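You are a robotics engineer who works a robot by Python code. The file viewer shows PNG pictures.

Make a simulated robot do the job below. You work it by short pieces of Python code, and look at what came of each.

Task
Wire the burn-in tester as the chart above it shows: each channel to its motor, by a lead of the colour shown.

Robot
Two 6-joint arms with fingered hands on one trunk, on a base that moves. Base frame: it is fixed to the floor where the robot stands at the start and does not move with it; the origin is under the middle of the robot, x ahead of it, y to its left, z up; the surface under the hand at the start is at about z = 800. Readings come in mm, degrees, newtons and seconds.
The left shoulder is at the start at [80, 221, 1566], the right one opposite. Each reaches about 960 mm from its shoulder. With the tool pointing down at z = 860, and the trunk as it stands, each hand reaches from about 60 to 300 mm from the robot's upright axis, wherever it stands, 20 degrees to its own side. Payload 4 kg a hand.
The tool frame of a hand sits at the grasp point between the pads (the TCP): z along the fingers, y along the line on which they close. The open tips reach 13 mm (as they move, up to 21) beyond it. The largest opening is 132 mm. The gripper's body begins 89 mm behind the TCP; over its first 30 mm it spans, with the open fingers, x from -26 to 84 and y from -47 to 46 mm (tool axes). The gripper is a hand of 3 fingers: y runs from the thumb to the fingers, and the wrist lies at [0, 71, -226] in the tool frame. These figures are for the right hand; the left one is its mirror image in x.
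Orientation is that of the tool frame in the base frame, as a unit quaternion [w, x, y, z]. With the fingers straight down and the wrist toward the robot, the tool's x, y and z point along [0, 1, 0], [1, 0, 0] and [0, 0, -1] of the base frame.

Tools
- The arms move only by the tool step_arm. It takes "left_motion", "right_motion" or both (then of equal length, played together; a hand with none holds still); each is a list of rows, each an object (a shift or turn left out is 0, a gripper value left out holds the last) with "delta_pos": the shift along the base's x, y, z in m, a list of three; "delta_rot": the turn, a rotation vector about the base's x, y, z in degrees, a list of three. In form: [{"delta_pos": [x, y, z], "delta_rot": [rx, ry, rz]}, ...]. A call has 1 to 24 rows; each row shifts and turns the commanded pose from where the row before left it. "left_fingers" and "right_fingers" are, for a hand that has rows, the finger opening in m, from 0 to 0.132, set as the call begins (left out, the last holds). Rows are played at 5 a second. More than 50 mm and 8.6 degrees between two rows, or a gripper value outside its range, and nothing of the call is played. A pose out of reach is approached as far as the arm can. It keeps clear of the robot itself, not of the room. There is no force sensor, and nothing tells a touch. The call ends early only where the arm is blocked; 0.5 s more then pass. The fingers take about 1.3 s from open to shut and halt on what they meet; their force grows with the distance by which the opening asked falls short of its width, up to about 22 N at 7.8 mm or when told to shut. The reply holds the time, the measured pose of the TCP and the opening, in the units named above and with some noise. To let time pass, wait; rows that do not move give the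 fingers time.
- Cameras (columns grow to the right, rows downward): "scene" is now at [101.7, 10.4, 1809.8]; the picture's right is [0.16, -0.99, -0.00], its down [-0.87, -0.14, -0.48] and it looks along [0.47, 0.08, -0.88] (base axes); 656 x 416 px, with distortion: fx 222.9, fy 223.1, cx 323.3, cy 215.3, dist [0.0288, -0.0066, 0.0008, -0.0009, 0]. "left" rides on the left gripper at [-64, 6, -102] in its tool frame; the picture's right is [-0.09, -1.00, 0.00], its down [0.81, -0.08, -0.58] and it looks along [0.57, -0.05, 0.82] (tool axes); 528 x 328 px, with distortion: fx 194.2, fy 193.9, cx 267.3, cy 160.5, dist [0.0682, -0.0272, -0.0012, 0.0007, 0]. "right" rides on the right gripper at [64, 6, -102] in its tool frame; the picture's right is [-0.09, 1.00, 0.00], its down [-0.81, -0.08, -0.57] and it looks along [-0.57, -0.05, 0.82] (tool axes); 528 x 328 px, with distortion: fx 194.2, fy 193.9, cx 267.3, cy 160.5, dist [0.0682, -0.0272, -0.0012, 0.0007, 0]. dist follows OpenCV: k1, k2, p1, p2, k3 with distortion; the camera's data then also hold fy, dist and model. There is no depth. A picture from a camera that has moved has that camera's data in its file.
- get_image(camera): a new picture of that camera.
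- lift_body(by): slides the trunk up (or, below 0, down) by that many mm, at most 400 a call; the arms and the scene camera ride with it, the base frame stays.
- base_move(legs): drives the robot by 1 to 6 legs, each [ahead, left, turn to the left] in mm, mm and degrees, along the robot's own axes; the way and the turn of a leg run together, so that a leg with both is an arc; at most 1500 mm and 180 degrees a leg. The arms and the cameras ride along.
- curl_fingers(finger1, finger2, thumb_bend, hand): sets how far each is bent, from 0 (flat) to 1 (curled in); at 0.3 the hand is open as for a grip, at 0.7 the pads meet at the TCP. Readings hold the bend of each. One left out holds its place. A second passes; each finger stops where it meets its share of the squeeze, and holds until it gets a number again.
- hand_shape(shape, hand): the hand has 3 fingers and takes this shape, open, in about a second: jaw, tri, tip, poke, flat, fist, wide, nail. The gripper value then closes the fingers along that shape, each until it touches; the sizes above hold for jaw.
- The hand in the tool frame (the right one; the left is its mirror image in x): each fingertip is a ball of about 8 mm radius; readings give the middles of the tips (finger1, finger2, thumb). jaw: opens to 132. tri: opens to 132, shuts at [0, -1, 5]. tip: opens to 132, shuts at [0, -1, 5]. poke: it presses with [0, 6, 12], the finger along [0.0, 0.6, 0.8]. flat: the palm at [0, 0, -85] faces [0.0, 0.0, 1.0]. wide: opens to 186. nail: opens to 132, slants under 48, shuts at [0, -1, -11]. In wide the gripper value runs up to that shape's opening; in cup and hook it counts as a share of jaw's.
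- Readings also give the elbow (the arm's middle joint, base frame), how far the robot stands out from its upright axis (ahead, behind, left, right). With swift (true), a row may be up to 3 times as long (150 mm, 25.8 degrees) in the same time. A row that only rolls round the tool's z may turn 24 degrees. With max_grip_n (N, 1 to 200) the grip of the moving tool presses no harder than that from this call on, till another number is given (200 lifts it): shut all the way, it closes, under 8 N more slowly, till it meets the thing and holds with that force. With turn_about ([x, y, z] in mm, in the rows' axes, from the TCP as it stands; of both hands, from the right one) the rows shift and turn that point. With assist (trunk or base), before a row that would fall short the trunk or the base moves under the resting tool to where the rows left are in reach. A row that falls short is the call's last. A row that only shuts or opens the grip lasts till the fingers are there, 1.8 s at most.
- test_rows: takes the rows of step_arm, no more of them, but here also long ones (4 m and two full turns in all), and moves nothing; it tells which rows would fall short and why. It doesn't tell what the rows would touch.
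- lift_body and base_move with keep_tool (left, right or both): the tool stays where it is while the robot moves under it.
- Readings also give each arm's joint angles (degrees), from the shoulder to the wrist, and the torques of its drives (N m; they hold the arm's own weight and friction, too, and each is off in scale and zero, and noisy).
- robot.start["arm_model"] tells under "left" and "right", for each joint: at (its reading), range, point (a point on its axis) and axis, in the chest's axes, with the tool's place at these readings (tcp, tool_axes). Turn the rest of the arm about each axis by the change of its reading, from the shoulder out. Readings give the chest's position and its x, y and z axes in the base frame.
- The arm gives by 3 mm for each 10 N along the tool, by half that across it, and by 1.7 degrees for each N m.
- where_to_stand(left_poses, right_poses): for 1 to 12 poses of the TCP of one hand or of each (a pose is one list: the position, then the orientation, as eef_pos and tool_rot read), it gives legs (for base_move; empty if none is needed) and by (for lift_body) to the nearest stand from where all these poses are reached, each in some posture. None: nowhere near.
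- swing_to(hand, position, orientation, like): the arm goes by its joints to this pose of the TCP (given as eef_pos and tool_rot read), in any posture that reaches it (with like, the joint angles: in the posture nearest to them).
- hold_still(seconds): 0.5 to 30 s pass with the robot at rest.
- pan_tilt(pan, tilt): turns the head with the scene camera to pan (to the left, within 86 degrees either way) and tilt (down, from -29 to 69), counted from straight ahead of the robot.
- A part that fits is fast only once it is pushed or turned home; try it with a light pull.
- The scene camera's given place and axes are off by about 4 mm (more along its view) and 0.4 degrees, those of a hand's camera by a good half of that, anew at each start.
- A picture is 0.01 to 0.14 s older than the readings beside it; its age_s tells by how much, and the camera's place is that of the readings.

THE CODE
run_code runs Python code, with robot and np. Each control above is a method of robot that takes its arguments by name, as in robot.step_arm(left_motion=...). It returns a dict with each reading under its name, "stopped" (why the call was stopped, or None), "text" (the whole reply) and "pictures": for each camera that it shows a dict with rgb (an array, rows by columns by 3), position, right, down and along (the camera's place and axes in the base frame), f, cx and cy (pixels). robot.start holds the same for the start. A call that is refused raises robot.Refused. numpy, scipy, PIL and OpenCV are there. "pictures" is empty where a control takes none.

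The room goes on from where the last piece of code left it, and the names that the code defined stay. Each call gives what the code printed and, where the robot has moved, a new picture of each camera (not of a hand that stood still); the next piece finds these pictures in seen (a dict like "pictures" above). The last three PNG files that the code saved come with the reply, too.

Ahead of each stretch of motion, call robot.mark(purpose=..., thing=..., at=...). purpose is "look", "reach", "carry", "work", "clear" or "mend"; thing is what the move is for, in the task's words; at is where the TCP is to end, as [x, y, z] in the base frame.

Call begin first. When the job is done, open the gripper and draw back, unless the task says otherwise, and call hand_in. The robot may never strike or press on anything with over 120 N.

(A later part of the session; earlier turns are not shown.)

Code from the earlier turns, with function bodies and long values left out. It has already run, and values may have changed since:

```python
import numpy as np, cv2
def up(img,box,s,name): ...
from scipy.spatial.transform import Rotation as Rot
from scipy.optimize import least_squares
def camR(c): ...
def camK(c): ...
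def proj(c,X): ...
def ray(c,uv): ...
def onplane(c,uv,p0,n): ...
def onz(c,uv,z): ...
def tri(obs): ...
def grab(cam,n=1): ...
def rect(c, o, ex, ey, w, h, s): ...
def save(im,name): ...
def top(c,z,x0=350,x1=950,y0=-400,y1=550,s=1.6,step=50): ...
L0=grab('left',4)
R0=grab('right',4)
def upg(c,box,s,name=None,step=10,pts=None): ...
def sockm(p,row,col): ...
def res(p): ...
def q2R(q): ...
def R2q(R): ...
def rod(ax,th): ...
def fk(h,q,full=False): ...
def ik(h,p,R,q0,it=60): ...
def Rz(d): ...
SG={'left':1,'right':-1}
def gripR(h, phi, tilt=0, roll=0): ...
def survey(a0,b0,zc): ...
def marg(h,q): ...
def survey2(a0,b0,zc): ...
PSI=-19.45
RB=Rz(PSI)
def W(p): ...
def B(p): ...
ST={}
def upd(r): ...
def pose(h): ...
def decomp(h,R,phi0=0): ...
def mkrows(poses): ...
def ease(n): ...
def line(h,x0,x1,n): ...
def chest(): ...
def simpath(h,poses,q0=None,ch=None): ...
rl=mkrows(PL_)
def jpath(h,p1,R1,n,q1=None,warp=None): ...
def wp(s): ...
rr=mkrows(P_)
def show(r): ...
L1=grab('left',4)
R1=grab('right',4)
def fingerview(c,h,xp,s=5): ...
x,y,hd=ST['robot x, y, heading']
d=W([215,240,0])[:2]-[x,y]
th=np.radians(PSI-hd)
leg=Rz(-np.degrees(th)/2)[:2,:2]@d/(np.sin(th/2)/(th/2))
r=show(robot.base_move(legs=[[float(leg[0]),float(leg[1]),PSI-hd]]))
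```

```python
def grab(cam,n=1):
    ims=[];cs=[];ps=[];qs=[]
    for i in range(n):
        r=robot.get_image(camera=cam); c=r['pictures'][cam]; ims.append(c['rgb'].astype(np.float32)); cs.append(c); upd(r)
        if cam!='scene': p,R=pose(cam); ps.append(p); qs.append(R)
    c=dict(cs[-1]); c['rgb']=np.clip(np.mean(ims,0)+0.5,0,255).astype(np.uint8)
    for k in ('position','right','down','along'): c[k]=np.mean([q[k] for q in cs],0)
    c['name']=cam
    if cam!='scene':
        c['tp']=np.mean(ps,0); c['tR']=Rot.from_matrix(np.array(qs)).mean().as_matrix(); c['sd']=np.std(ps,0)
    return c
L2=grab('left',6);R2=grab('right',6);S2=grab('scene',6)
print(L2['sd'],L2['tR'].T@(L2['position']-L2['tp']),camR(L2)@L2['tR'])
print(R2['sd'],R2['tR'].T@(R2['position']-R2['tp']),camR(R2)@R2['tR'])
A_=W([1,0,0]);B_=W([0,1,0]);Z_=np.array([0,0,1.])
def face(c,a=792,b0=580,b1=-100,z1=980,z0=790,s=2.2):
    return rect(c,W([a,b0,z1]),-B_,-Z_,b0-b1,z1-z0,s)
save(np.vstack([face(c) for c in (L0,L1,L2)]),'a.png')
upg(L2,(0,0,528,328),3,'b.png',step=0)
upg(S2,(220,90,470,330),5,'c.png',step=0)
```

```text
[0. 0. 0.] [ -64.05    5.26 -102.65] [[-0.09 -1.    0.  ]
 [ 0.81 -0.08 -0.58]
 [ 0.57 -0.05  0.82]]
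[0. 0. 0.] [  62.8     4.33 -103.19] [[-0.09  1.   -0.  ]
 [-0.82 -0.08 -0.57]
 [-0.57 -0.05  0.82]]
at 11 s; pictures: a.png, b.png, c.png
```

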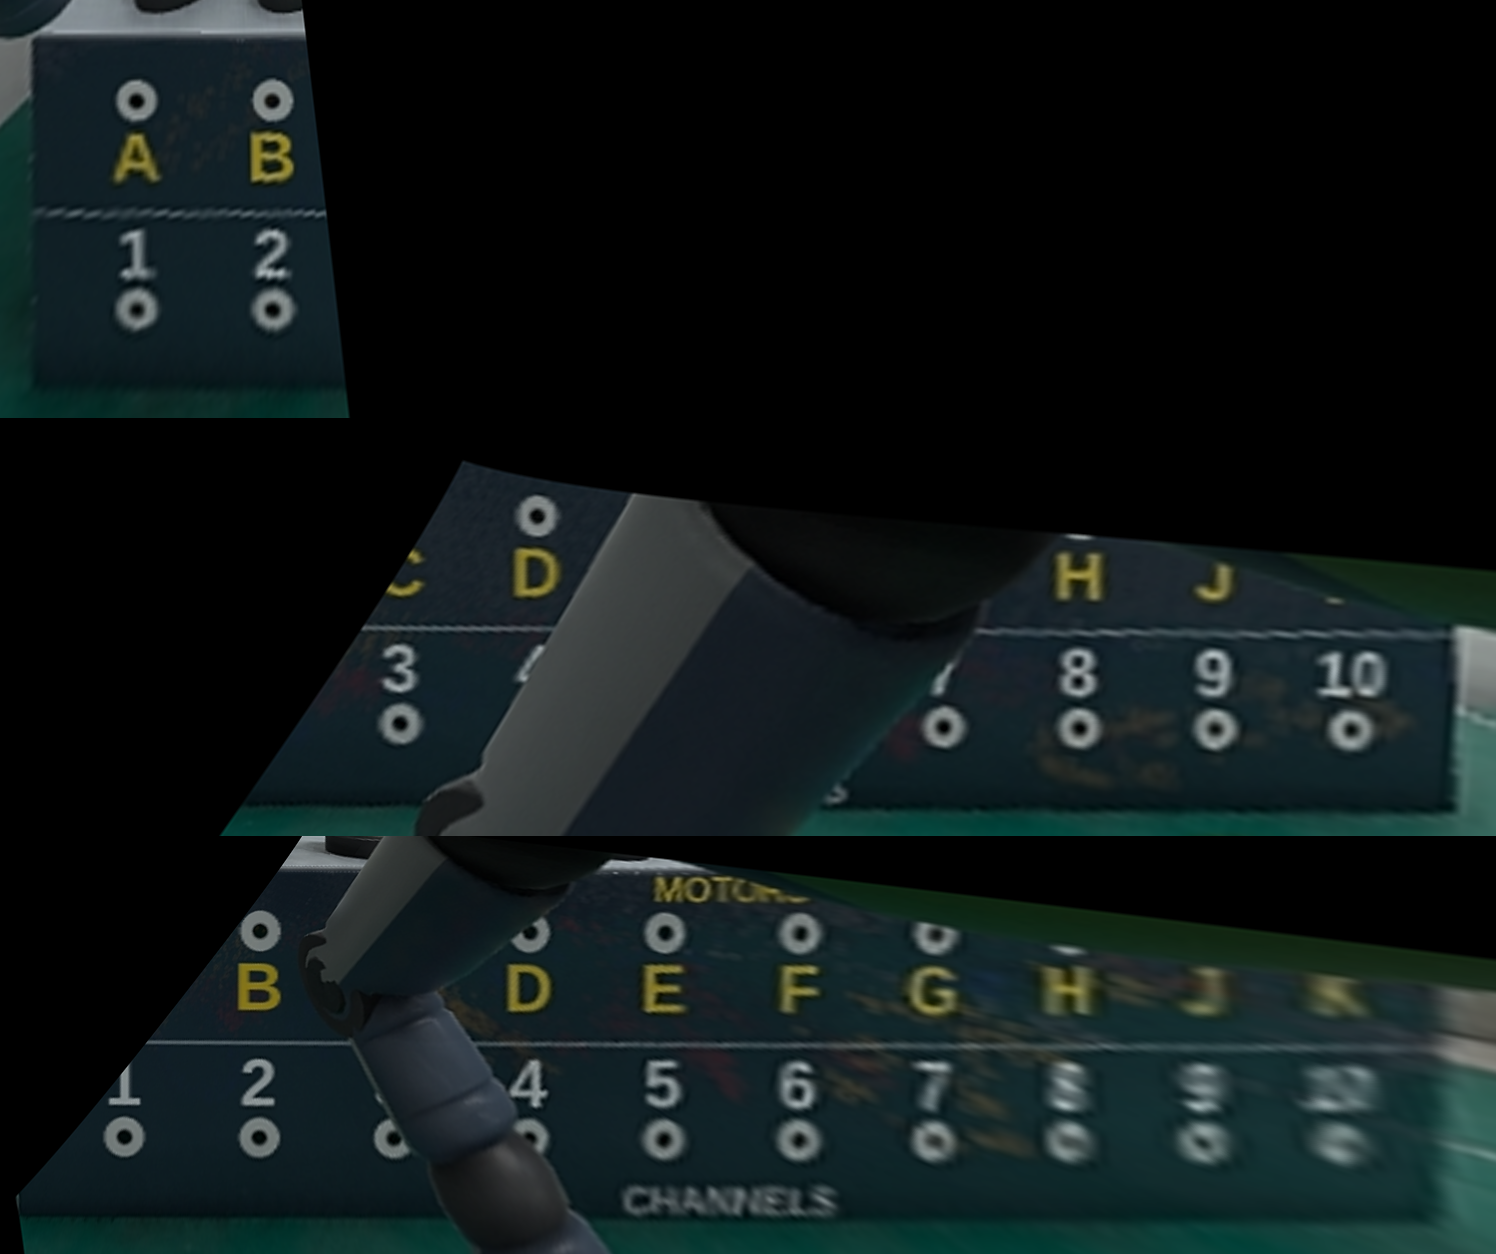

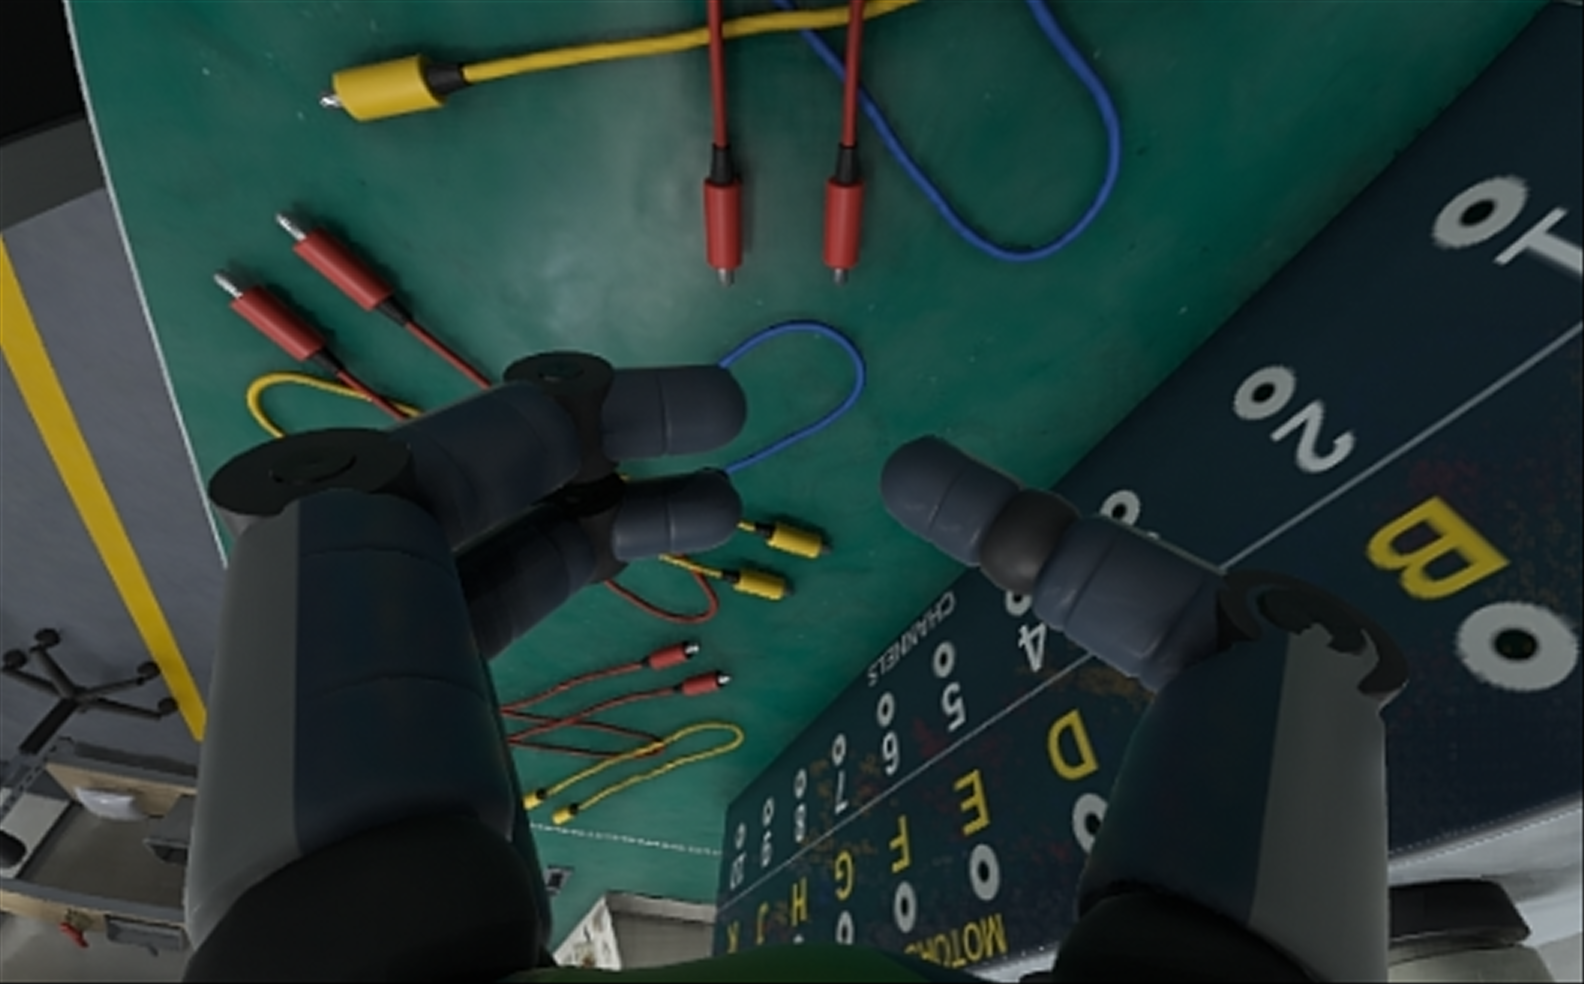

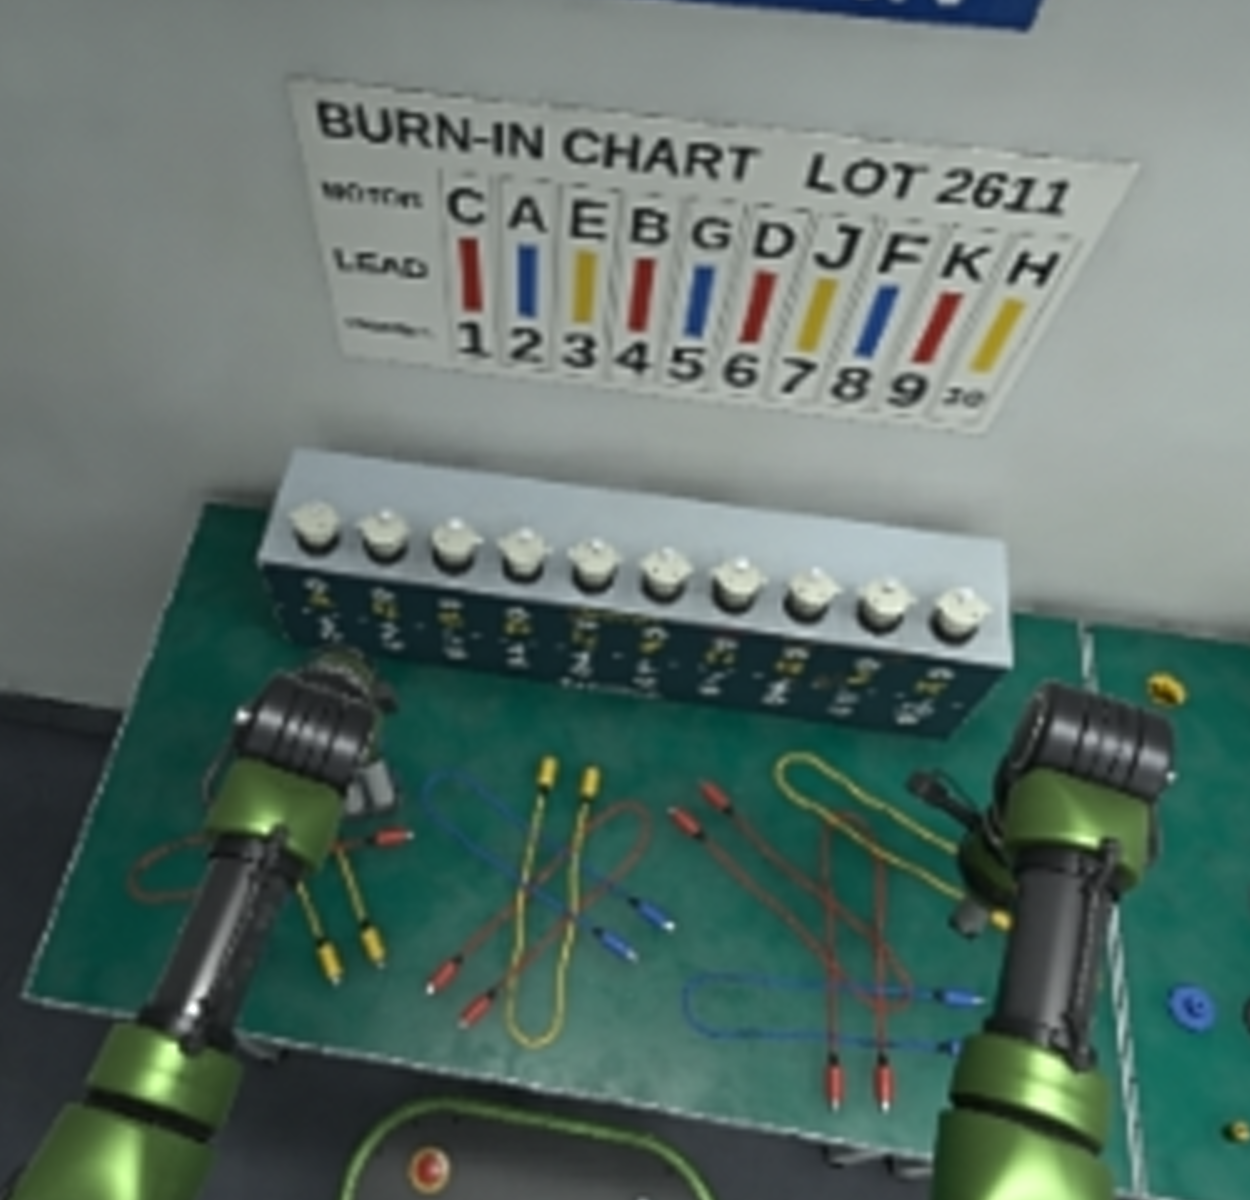

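```python
st=robot.start
for h,c0 in (('left',L0),('right',R0)):
    c0['name']=h;c0['tp']=np.array(st[h+'_eef_pos']);c0['tR']=q2R(st[h+'_tool_rot'])
np.set_printoptions(precision=4)
for c in (L0,L1,L2,R0,R1,R2):
    print(c['name'],c['tR'].T@(c['position']-c['tp']),np.degrees(Rot.from_matrix(camR(c)@c['tR']).as_rotvec()))
np.set_printoptions(precision=2)
from scipy.ndimage import gaussian_filter
TM=dict(a=792.,b0=517.5,pit=61.75,z0=841.,z1=935.5,yaw=0.)
def sock(row,col,T=None):
    T=T or TM
    d=-T['pit']*col
    return W([T['a']-np.sin(np.radians(T['yaw']))*(d+4.5*T['pit']),T['b0']+d,T['z1'] if row else T['z0']])
def ringfit(c,X,half=20,s=4,ro=9.4,ri=3.5,guess=None):
    im=rect(c,X+B_*half+Z_*half,-B_,-Z_,2*half,2*half,s).astype(float)
    g=im.min(axis=2)
    n=int(11.5*s); yy,xx=np.mgrid[-n:n+1,-n:n+1]/s; rr=np.hypot(xx,yy)
    t=gaussian_filter(((rr<ro)&(rr>ri)).astype(np.float32),0.6*s)
    m=cv2.matchTemplate(g.astype(np.float32),t,cv2.TM_CCOEFF_NORMED,mask=(rr<11.5).astype(np.float32))
    m=np.nan_to_num(m,nan=-1,posinf=-1,neginf=-1)
    j,i=np.unravel_index(m.argmax(),m.shape)
    if not(0<i<m.shape[1]-1 and 0<j<m.shape[0]-1): return None,0,None
    di=0.5*(m[j,i-1]-m[j,i+1])/(m[j,i-1]-2*m[j,i]+m[j,i+1]); dj=0.5*(m[j-1,i]-m[j+1,i])/(m[j-1,i]-2*m[j,i]+m[j+1,i])
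    off=np.array([(i+di+n)/s-half,(j+dj+n)/s-half])
    Y=X-B_*off[0]-Z_*off[1]
    return proj(c,Y),m[j,i],-off
def detect(c,thr=0.85,verbose=True,**kw):
    out=[]
    for row in (0,1):
        for col in range(10):
            X=sock(row,col)
            if (X-c['position'])@c['along']<20: continue
            uv=proj(c,X)
            if not(8<uv[0]<520 and 8<uv[1]<320): continue
            u,q,off=ringfit(c,X,**kw)
            if q>thr:
                out.append((row,col,u))
                if verbose: print(row,col,round(q,2),off)
    return out
for nm,c in (('L0',L0),('L1',L1),('L2',L2),('R0',R0)):
    print(nm); c['det']=detect(c)
```

```text
left [ -63.4413    6.73   -101.3452] [ 26.5911 -29.0926  92.0111]
Traceback (most recent call last):
  File "code17", line 7, in <module>
    print(c['name'],c['tR'].T@(c['position']-c['tp']),np.degrees(Rot.from_matrix(camR(c)@c['tR']).as_rotvec()))
          ~^^^^^^^^
KeyError: 'name'
at 11 s; pictures: none, as the robot has not moved
```

```python
L1.update(name='left',tp=np.array([425.6,188.7,914.9]),tR=q2R([0.037,0.813,-0.579,0.05]))
R1.update(name='right',tp=np.array([428.2,-330.2,925.4]),tR=q2R([0.207,0.835,0.506,0.058]))
np.set_printoptions(precision=4)
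for c in (L0,L1,L2,R0,R1,R2):
    print(c['name'],c['tR'].T@(c['position']-c['tp']),np.degrees(Rot.from_matrix(camR(c)@c['tR']).as_rotvec()))
np.set_printoptions(precision=2)
from scipy.ndimage import gaussian_filter
TM=dict(a=792.,b0=517.5,pit=61.75,z0=841.,z1=935.5,yaw=0.)
def sock(row,col,T=None):
    T=T or TM
    d=-T['pit']*col
    return W([T['a']-np.sin(np.radians(T['yaw']))*(d+4.5*T['pit']),T['b0']+d,T['z1'] if row else T['z0']])
def ringfit(c,X,half=20,s=4,ro=9.4,ri=3.5,guess=None):
    im=rect(c,X+B_*half+Z_*half,-B_,-Z_,2*half,2*half,s).astype(float)
    g=im.min(axis=2)
    n=int(11.5*s); yy,xx=np.mgrid[-n:n+1,-n:n+1]/s; rr=np.hypot(xx,yy)
    t=gaussian_filter(((rr<ro)&(rr>ri)).astype(np.float32),0.6*s)
    m=cv2.matchTemplate(g.astype(np.float32),t,cv2.TM_CCOEFF_NORMED,mask=(rr<11.5).astype(np.float32))
    m=np.nan_to_num(m,nan=-1,posinf=-1,neginf=-1)
    j,i=np.unravel_index(m.argmax(),m.shape)
    if not(0<i<m.shape[1]-1 and 0<j<m.shape[0]-1): return None,0,None
    di=0.5*(m[j,i-1]-m[j,i+1])/(m[j,i-1]-2*m[j,i]+m[j,i+1]); dj=0.5*(m[j-1,i]-m[j+1,i])/(m[j-1,i]-2*m[j,i]+m[j+1,i])
    off=np.array([(i+di+n)/s-half,(j+dj+n)/s-half])
    Y=X-B_*off[0]-Z_*off[1]
    return proj(c,Y),m[j,i],-off
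def detect(c,thr=0.85,verbose=True,**kw):
    out=[]
    for row in (0,1):
        for col in range(10):
            X=sock(row,col)
            if (X-c['position'])@c['along']<20: continue
            uv=proj(c,X)
            if not(8<uv[0]<520 and 8<uv[1]<320): continue
            u,q,off=ringfit(c,X,**kw)
            if q>thr:
                out.append((row,col,u))
                if verbose: print(row,col,round(q,2),off)
    return out
for nm,c in (('L0',L0),('L1',L1),('L2',L2),('R0',R0)):
    print(nm); c['det']=detect(c)
```

```text
left [ -63.4413    6.73   -101.3452] [ 26.5911 -29.0926  92.0111]
left [ -62.5005    5.6999 -102.136 ] [ 26.3974 -29.1138  92.078 ]
left [ -64.0545    5.2581 -102.649 ] [ 26.7134 -29.0065  92.0607]
right [  64.4314    7.2493 -100.2193] [ 26.5976  29.1938 -92.0668]
right [  63.1307    4.8295 -102.2117] [ 26.5885  29.2269 -92.0923]
right [  62.8024    4.3271 -103.1931] [ 26.4772  28.9894 -92.0881]
L0
0 0 0.95 [ 0.43 -1.42]
0 1 0.96 [ 0.29 -1.53]
1 0 0.98 [ 0.62 -1.1 ]
1 1 0.99 [ 0.51 -1.06]
L1
0 2 0.97 [4.16 0.23]
0 6 0.96 [ 4.28 -1.33]
0 7 0.95 [ 4.22 -1.88]
0 8 0.94 [ 4.27 -2.25]
0 9 0.93 [ 4.28 -2.64]
1 3 0.97 [3.72 0.05]
L2
0 0 0.98 [6.18 2.47]
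0 1 0.98 [6.56 2.13]
0 4 0.96 [7.98 1.19]
0 5 0.95 [8.31 0.85]
1 1 0.98 [6.14 1.52]
1 4 0.98 [7.37 0.63]
1 5 0.96 [7.66 0.4 ]
R0
0 8 0.92 [-0.26 -1.24]
0 9 0.89 [ 0.32 -1.24]
1 8 0.98 [-0.   -1.18]
at 11 s; pictures: none, as the robot has not moved
```

```python
MC={'left':np.zeros(6),'right':np.zeros(6)}   # mount corrections in camera axes: shift mm, turn deg
def cor(c,m=None,e=None):
    m=MC[c['name']] if m is None else m
    if e is not None: m=m+e
    R=camR(c); d=dict(c)
    d['position']=c['position']+R.T@m[:3]
    R2=Rot.from_rotvec(np.radians(m[3:])).as_matrix().T@R
    d['right'],d['down'],d['along']=R2
    return d
VIEWS=[L0,L1,L2,R0]
for c in (L0,L1,R0): c['pre']=True
def BA(views,sp=0.5,sr=0.08,sodo=3,verbose=True):
    n=len(views)
    keys=['a','b0','pit','z0','z1','yaw']
    def un(x): return dict(zip(keys,x[:6])),{'left':x[6:12],'right':x[12:18]},x[18:21],x[21:].reshape(n,6)
    ctr=W([219,243,0])
    def res(x):
        T,M,od,E=un(x); r=[]
        for c,e in zip(views,E):
            cc=cor(c,M[c['name']],e)
            X=np.array([sock(ro,co,T) for ro,co,u in c['det']])
            if c.get('pre'): X=(X-ctr)@Rz(od[2]).T+ctr+np.r_[od[:2],0]
            r.append(((proj(cc,X)-np.array([u for _,_,u in c['det']]))/0.2).ravel())
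        for h in M: r.append(M[h]/np.array([1.5,1.5,2.5,.25,.25,.25]))
        r.append(od/np.array([sodo,sodo,0.1*sodo])); r.append((E/np.array([sp]*3+[sr]*3)).ravel())
        return np.concatenate(r)
    x0=np.r_[[TM[k] for k in keys],MC['left'],MC['right'],np.zeros(3+6*n)]
    f=least_squares(res,x0,loss='soft_l1',f_scale=2)
    T,M,od,E=un(f.x); sd=np.sqrt(np.diag(np.linalg.inv(f.jac.T@f.jac)))
    if verbose:
        print({k:round(v,2) for k,v in T.items()},'sd',sd[:6]);print(M,'sd',sd[6:18]);print('odo',od,sd[18:21],'cost',f.cost,len(f.fun))
        print(E[-6:])
    return T,M,od,E
T,M,od,E=BA(VIEWS)
T_,M_,od,E=BA(VIEWS,sodo=0.1)
def topb(c,z,a0,a1,b0,b1,s,step=10):
    im=rect(c,W([a1,b1,z]),-B_,-A_,b1-b0,a1-a0,s)
    for a in range(int(np.ceil(a0/step)*step),int(a1)+1,step):
        j=int((a1-a)*s); cv2.putText(im,str(a),(0,j+4),0,0.35,(255,255,255),1)
        for b in range(int(np.ceil(b0/step)*step),int(b1)+1,step): cv2.circle(im,(int((b1-b)*s),j),1,(255,255,255),-1)
    for b in range(int(np.ceil(b0/step)*step),int(b1)+1,step): cv2.putText(im,str(b),(int((b1-b)*s)-10,12),0,0.35,(255,255,255),1)
    return im
save(np.hstack([topb(L0,808,590,690,390,480,8),topb(L2,808,590,690,390,480,8)]),'a.png')
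```

```text
{'a': np.float64(793.05), 'b0': np.float64(522.32), 'pit': np.float64(61.93), 'z0': np.float64(839.48), 'z1': np.float64(934.47), 'yaw': np.float64(0.03)} sd [1.16 0.81 0.24 1.95 1.73 0.17]
{'left': array([-0.99, -0.54,  1.36, -0.22, -0.13, -0.17]), 'right': array([-0.05, -0.19, -1.95,  0.04,  0.13,  0.06])} sd [0.93 1.11 1.33 0.08 0.12 0.12 1.26 1.36 1.67 0.13 0.2  0.21]
odo [-0.06 -1.4  -0.05] [1.57 1.53 0.14] cost 3.5006391393920637 79
[[-0.08  0.04 -0.1   0.01  0.    0.  ]
 [-0.02  0.07 -0.09 -0.05 -0.01 -0.01]
 [-0.   -0.17  0.24  0.02 -0.01 -0.01]
 [-0.01 -0.02 -0.07  0.    0.01  0.01]]
{'a': np.float64(793.93), 'b0': np.float64(521.57), 'pit': np.float64(61.96), 'z0': np.float64(839.18), 'z1': np.float64(934.19), 'yaw': np.float64(0.14)} sd [1.   0.66 0.18 1.76 1.64 0.13]
{'left': array([-1.13, -0.11,  2.04, -0.23, -0.05, -0.26]), 'right': array([ 0.6 , -0.58, -2.14,  0.04,  0.25,  0.02])} sd [0.75 1.01 1.29 0.08 0.11 0.1  1.19 1.21 1.57 0.13 0.2  0.2 ]
odo [-0.   -0.01 -0.  ] [0.1  0.1  0.01] cost 4.7897347337577845 79
[[-0.1   0.07 -0.12 -0.   -0.    0.  ]
 [ 0.02 -0.12 -0.28 -0.04  0.01 -0.03]
 [-0.04  0.04  0.52  0.02 -0.01  0.  ]
 [ 0.07 -0.06 -0.08  0.    0.02  0.  ]]
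at 11 s; pictures: a.png
```

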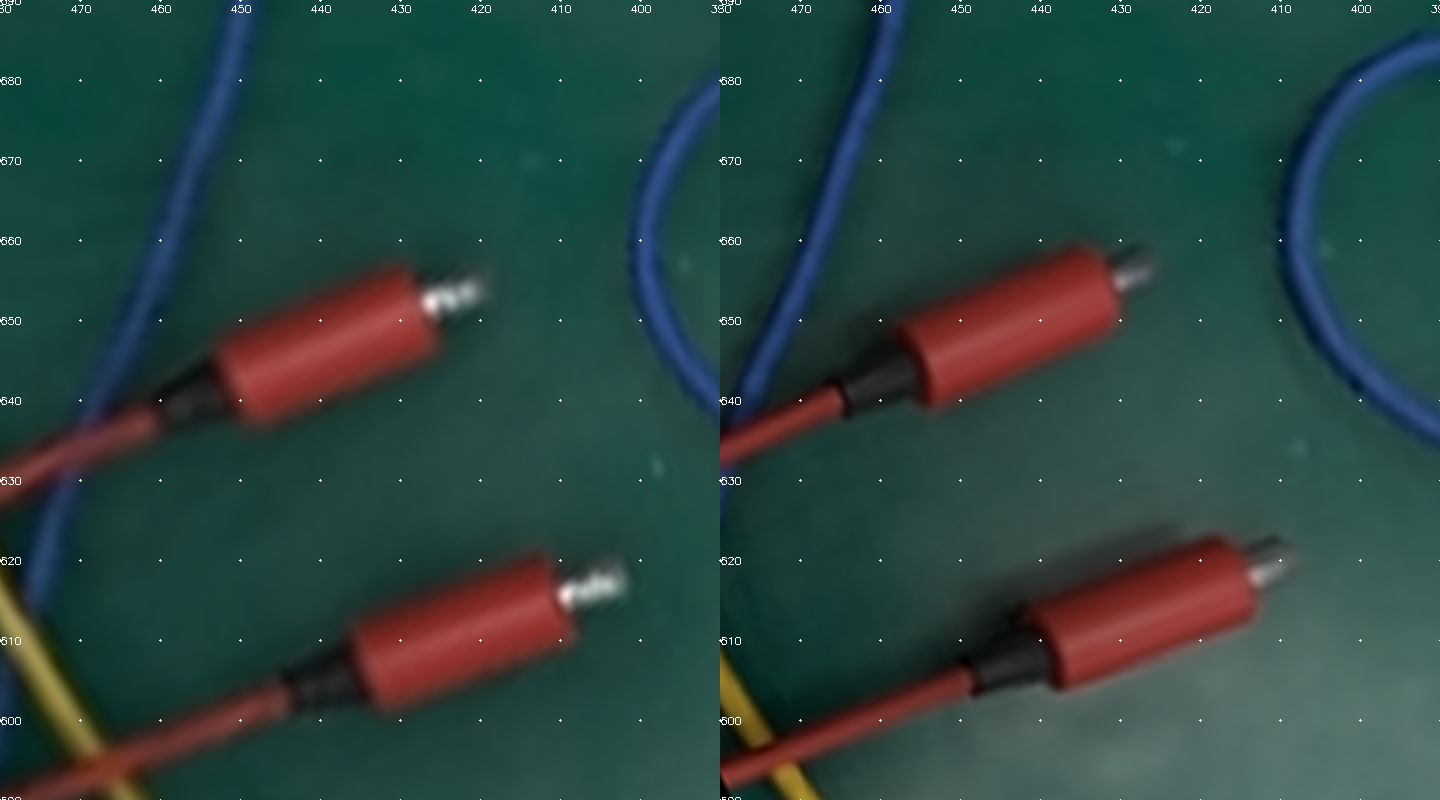

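```python
def BA(views,sp=0.5,sr=0.08,sodo=0.5,verbose=True,apply=True):
    n=len(views)
    keys=['a','b0','pit','z0','z1','yaw']
    def un(x): return dict(zip(keys,map(float,x[:6]))),{'left':x[6:12],'right':x[12:18]},x[18:21],x[21:].reshape(n,6)
    ctr=W([219,243,0])
    def res(x):
        T,M,od,E=un(x); r=[]
        for c,e in zip(views,E):
            cc=cor(c,M[c['name']],e)
            X=np.array([sock(ro,co,T) for ro,co,u in c['det']])
            if c.get('pre'): X=(X-ctr)@Rz(od[2]).T+ctr+np.r_[od[:2],0]
            r.append(((proj(cc,X)-np.array([u for _,_,u in c['det']]))/0.2).ravel())
        for h in M: r.append(M[h]/np.array([1.5,1.5,2.5,.25,.25,.25]))
        r.append(od/np.array([sodo,sodo,0.1*sodo])); r.append((E/np.array([sp]*3+[sr]*3)).ravel())
        r.append([(T['pit']-62)/0.05,(T['z1']-T['z0']-95)/0.1,(T['z0']-840)/3])
        return np.concatenate(r)
    x0=np.r_[[TM[k] for k in keys],MC['left'],MC['right'],np.zeros(3+6*n)]
    f=least_squares(res,x0,loss='soft_l1',f_scale=2)
    T,M,od,E=un(f.x); sd=np.sqrt(np.diag(np.linalg.inv(f.jac.T@f.jac)))
    if verbose:
        print({k:round(v,2) for k,v in T.items()},'sd',sd[:6]);print(M,'sd',sd[6:18]);print('odo',od,'cost',round(f.cost,1),len(f.fun))
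        print(E[-3:])
    if apply: TM.update(T); MC.update(M)
    return E
BA(VIEWS)
PG=dict(L=26.,r=6.,pin=8.,rp=2.4,rel=10.)
def colmask(img,col):
    f=img.astype(float)+3; R,G,Bl=f[...,0],f[...,1],f[...,2]
    if col=='r': v=(R-np.maximum(G,Bl))/(R+G+Bl); lo,hi=0.0,0.2
    if col=='y': v=(np.minimum(R,G)-Bl)/(R+G+Bl); lo,hi=0.05,0.25
    if col=='b': v=(Bl-np.maximum(R,G))/(R+G+Bl); lo,hi=0.04,0.17
    return np.clip((v-lo)/(hi-lo),0,1)
def circ(p,u,r,n=28):
    e1=np.cross(u,[0.01,0.02,1.]); e1/=np.linalg.norm(e1); e2=np.cross(u,e1); t=np.linspace(0,2*np.pi,n,endpoint=False)
    return p+r*(np.cos(t)[:,None]*e1+np.sin(t)[:,None]*e2)
from scipy.spatial import ConvexHull
def hull(c,parts):
    uv=proj(c,np.vstack(parts)); H=ConvexHull(uv); return uv[H.vertices],H.equations
def plugparts(p,u,L=None,r=None):
    L=L or PG['L'];r=r or PG['r']
    f=p+u*L/2;b=p-u*L/2
    return dict(body=[circ(f,u,r),circ(b,u,r)],pin=[circ(f,u,PG['rp']),circ(f+u*(PG['pin']-1.5),u,PG['rp']),circ(f+u*PG['pin'],u,0.9)],rel=[circ(b,u,3.6),circ(b-u*PG['rel'],u,2.5)],cab=[circ(b-u*PG['rel'],u,2.),circ(b-u*(PG['rel']+15),u,2.5)])
def sdist(eq,px): return (px@eq[:,:2].T+eq[:,2]).max(1)
def udir(phi,el=0): return np.array([np.cos(np.radians(phi))*np.cos(np.radians(el)),np.sin(np.radians(phi))*np.cos(np.radians(el)),np.sin(np.radians(el))])
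def fitplug(c,col,par,x0,prior=None,occ=None,bands=(6,3),free_size=False):
    # par(x)->(centre,axis) in the camera's frame of reference
    m=colmask(c['rgb'],col); x=np.array(x0,float)
    sig=0.45 if c['name']=='left' else 0.7
    for band in bands:
        p,u=par(x)[:2]; pp=plugparts(*par(x)); v,eq=hull(c,pp['body'])
        lo=np.maximum(v.min(0)-band-1,0).astype(int);hi=np.minimum(v.max(0)+band+2,[m.shape[1],m.shape[0]]).astype(int)
        I,J=np.meshgrid(np.arange(lo[0],hi[0]),np.arange(lo[1],hi[1])); px=np.c_[I.ravel(),J.ravel()].astype(float)
        d=sdist(eq,px); keep=np.abs(d)<band
        for k in ('rel','cab'): keep&=sdist(hull(c,pp[k])[1],px)>1.0
        if (p-c['position'])@u<PG['L']/2: pass
        if (c['position']-p)@u>0: keep&=sdist(hull(c,pp['pin'])[1],px)>1.0
        if occ is not None: keep&=~occ[J.ravel(),I.ravel()]
        px=px[keep]; y=m[px[:,1].astype(int),px[:,0].astype(int)]
        s_=sig*(2 if band>4 else 1)
        def res(x):
            e=hull(c,plugparts(*par(x))['body'])[1]
            r=1/(1+np.exp(np.clip(sdist(e,px)/s_,-30,30)))-y
            return r if prior is None else np.r_[r,prior(x)]
        f=least_squares(res,x,loss='soft_l1',f_scale=0.3,diff_step=None,x_scale=1.0); x=f.x
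    return x,float(np.sqrt(np.mean(f.fun**2)))
def overlay(c,p,u,s=10,half=40,extra=None,ctr=None):
    m=proj(c,p) if ctr is None else np.array(ctr,float); box=(m[0]-half,m[1]-half,m[0]+half,m[1]+half)
    im=upg(c,box,s,step=0); pp=plugparts(p,u)
    for k in ('body','pin','rel'):
        v=hull(c,pp[k])[0]; cv2.polylines(im,[np.round((v-box[:2])*s).astype(np.int32)],True,(0,255,255),1)
    for e in (extra or []):
        cv2.polylines(im,[np.round((proj(c,e)-box[:2])*s).astype(np.int32)],True,(255,0,255),1)
    return im
ZT=800.
def tplug(c,col,a,b,phi,z=None):
    z=ZT+PG['r'] if z is None else z
    cc=cor(c)
    x,e=fitplug(cc,col,lambda x:(W([x[0],x[1],z]),RB@udir(x[2])),[a,b,phi],bands=(8,6,3))
    return x,e,overlay(cc,W([x[0],x[1],z]),RB@udir(x[2]),s=8,half=30)
ims=[]
for c in (L0,L2):
    for g in ((649,443,-70),(612,426,-70)):
        x,e,im=tplug(c,'r',*g); print(x,e); ims.append(im)
        x2,e=fitplug(cor(c),'r',lambda x:(W([x[0],x[1],806]),RB@udir(x[2]),x[3],x[4]),np.r_[x,26,6],bands=(3,)); print('  size',x2,e)
save(np.vstack([np.hstack(ims[:2]),np.hstack(ims[2:])]),'a.png')
```

```text
{'a': 793.8, 'b0': 521.84, 'pit': 61.99, 'z0': 839.34, 'z1': 934.36, 'yaw': 0.13} sd [0.77 0.64 0.05 1.38 1.37 0.14]
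{'left': array([-1.18, -0.21,  1.74, -0.23, -0.06, -0.24]), 'right': array([ 0.43, -0.27, -2.07,  0.03,  0.22,  0.05])} sd [0.74 0.91 1.18 0.07 0.11 0.11 1.19 0.98 1.31 0.12 0.2  0.2 ]
odo [ 0.02 -0.28 -0.02] cost 4.6 82
[[-0.01 -0.09 -0.24 -0.04 -0.   -0.02]
 [-0.   -0.01  0.45  0.02 -0.   -0.  ]
 [ 0.05 -0.03 -0.08  0.    0.02  0.  ]]
[648.63 442.18 -67.39] 0.11437118379827231
  size [648.83 441.71 -67.27  24.3    6.17] 0.10202372882653289
[612.79 424.94 -69.38] 0.11534482298839592
  size [612.88 424.75 -69.49  24.7    6.2 ] 0.10369466653991068
[648.41 441.98 -66.52] 0.12564971912534872
  size [648.51 441.75 -66.44  24.81   6.18] 0.10710627084506916
[612.63 425.14 -69.8 ] 0.11480269786196594
  size [612.7  424.98 -69.57  25.09   6.24] 0.09603525128474394
at 11 s; pictures: a.png
```

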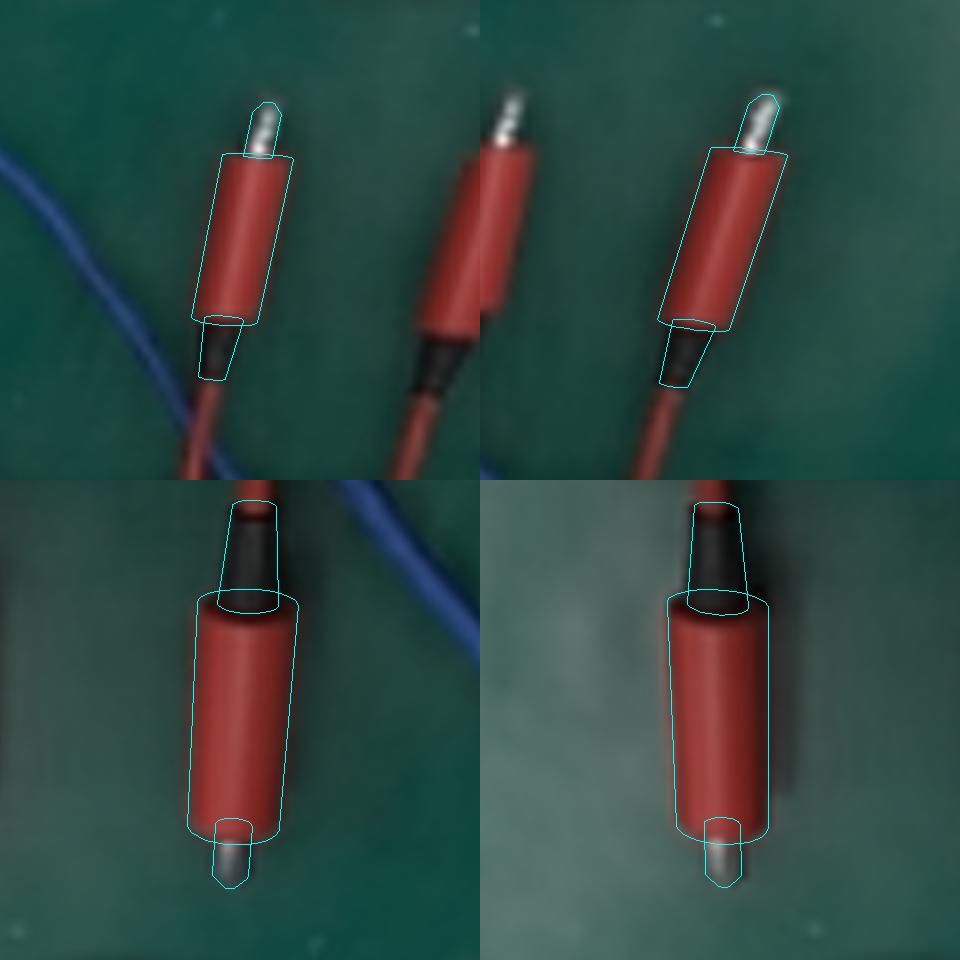

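```python
PG.update(L=25.,r=6.,pin=8.5,rel=9.5)
upg(L2,(155,105,265,195),12,'a.png',step=5)
upg(L2,(280,135,400,235),11,'b.png',step=5)
upg(R2,(275,115,385,205),12,'c.png',step=5)
```

```text
at 11 s; pictures: a.png, b.png, c.png
```

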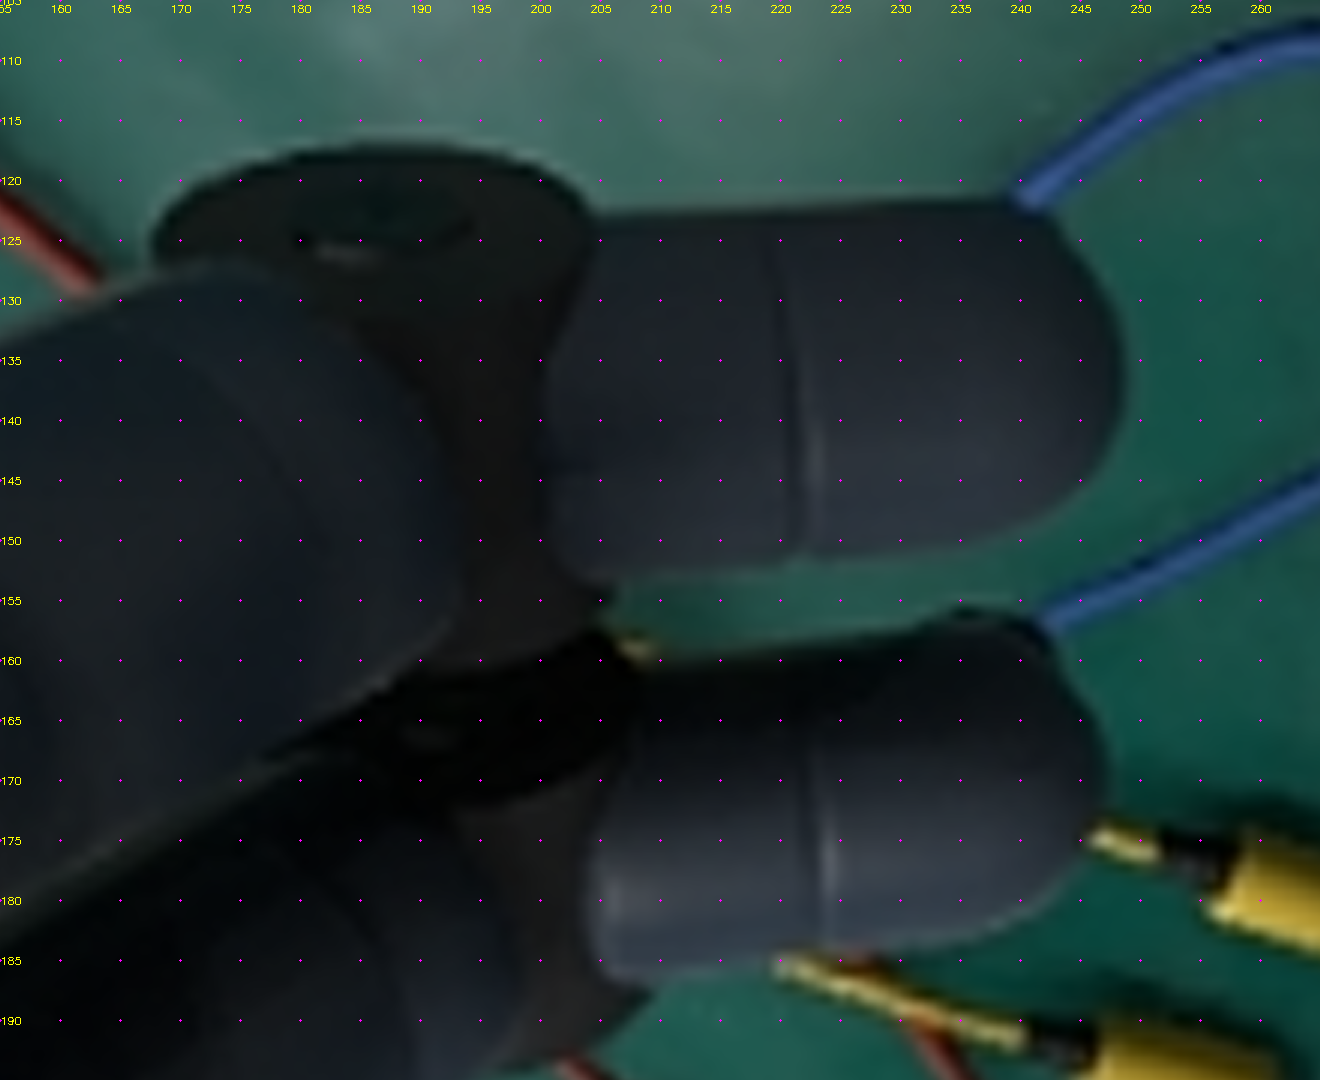

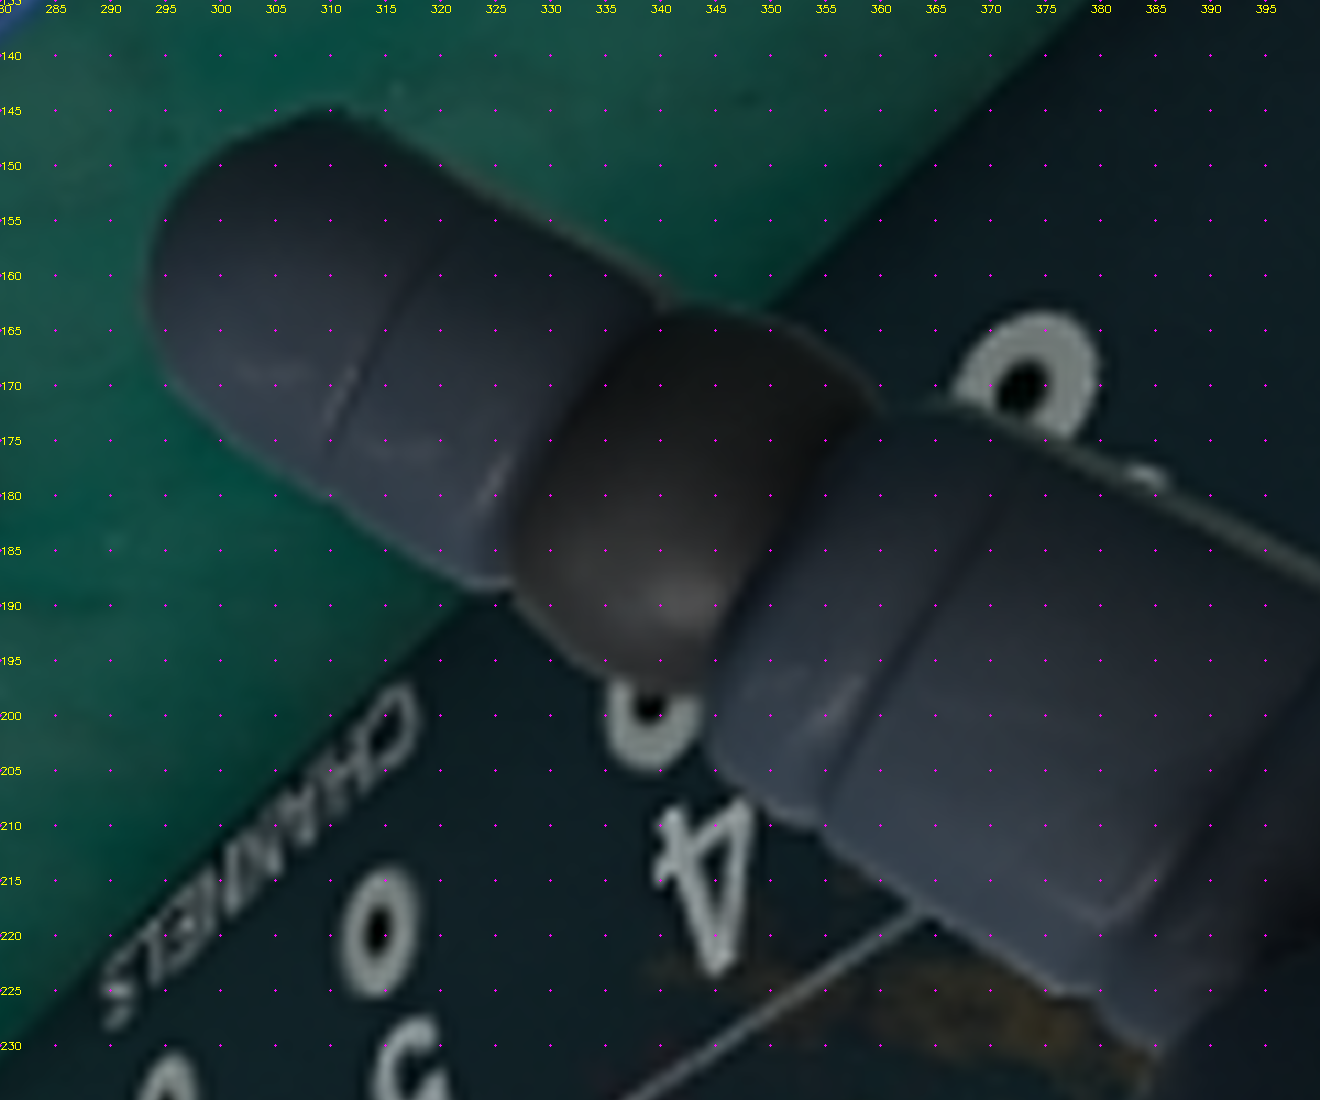

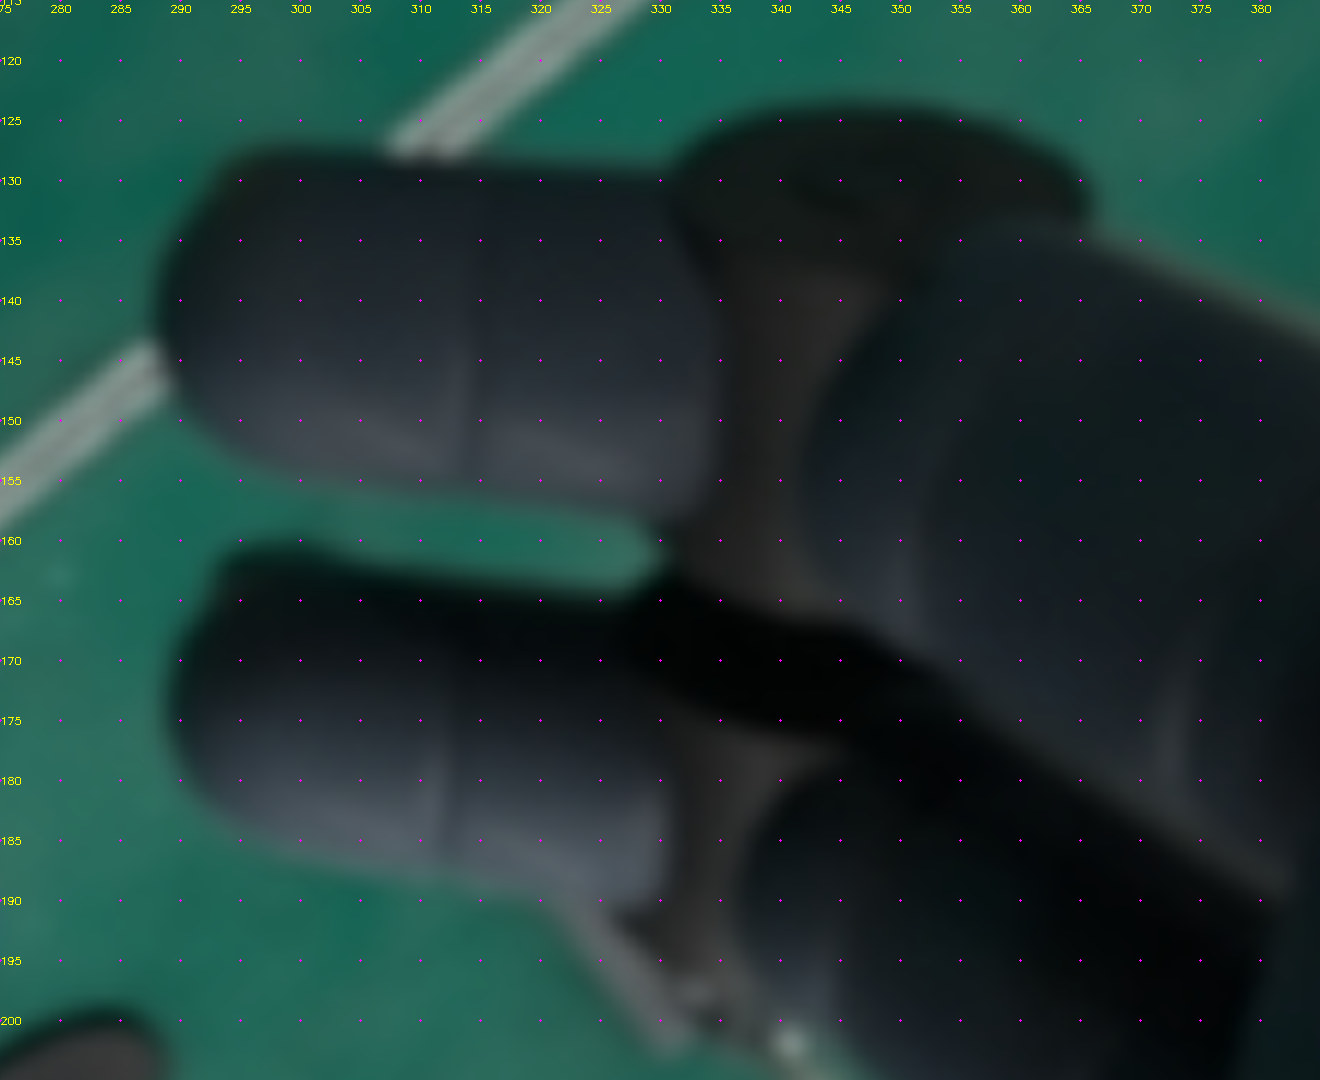

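```python
def toolcam(c,h=None):
    # the camera in the tool frame (nominal place, mean axes, with mount correction)
    h=c['name']; d=dict(c); d['position']=CT[h][0].copy(); d['right'],d['down'],d['along']=CT[h][1]; return cor(d)
CT={}
for h,cs in (('left',(L0,L1,L2)),('right',(R0,R1,R2))):
    CT[h]=(np.array([-64.*SG[h],6,-102]),Rot.from_matrix(np.array([camR(c)@c['tR'] for c in cs])).mean().as_matrix())
for c in (L2,R2):
    tc=toolcam(c); h=c['name']; tips=np.array(ST[h+'_fingertips'])
    print(h,tc['position'],proj(tc,tips),8/np.linalg.norm(tips-tc['position'],axis=1)*194)
tc=toolcam(L2)
def rs(x):
    w,y,z=x; return np.r_[proj(tc,[-12-w,y,z])-[186,124.3],proj(tc,[12-w,y,z])-[193.5,164.5]]
f=least_squares(rs,[9,38,-19]);print(f.x,f.fun)
print(onplane(tc,(168,125.5),[-12-f.x[0],0,0],[1,0,0]),onplane(tc,(204.3,123),[-12-f.x[0],0,0],[1,0,0]),onplane(tc,(188,117),[-12-f.x[0],0,0],[1,0,0]))
ims=[]
for c in (L2,R2):
    tc=toolcam(c); h=c['name']; box=(200,110,340,200); im=upg(c,box,7,step=0)
    for t in np.array(ST[h+'_fingertips']):
        d=t-tc['position'];d/=np.linalg.norm(d)
        cv2.polylines(im,[np.round((proj(tc,circ(t,d,8))-box[:2])*7).astype(np.int32)],True,(0,255,255),1)
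    ims.append(im)
save(np.vstack(ims),'a.png')
```

```text
left [ -63.06    7.1  -100.45] [[232.36 137.85]
 [232.37 173.96]
 [310.56 165.78]] [14.85 13.1  13.75]
right [  65.37    6.56 -103.54] [[302.95 142.06]
 [303.09 174.66]
 [227.18 165.08]] [14.41 12.74 13.43]
[  7.59  41.85 -14.5 ] [ 0.47 -0.08 -0.54  0.08]
[-19.59  49.   -17.56] [-19.59  34.41 -11.36] [-19.59  43.79  -6.35]
at 11 s; pictures: a.png
```

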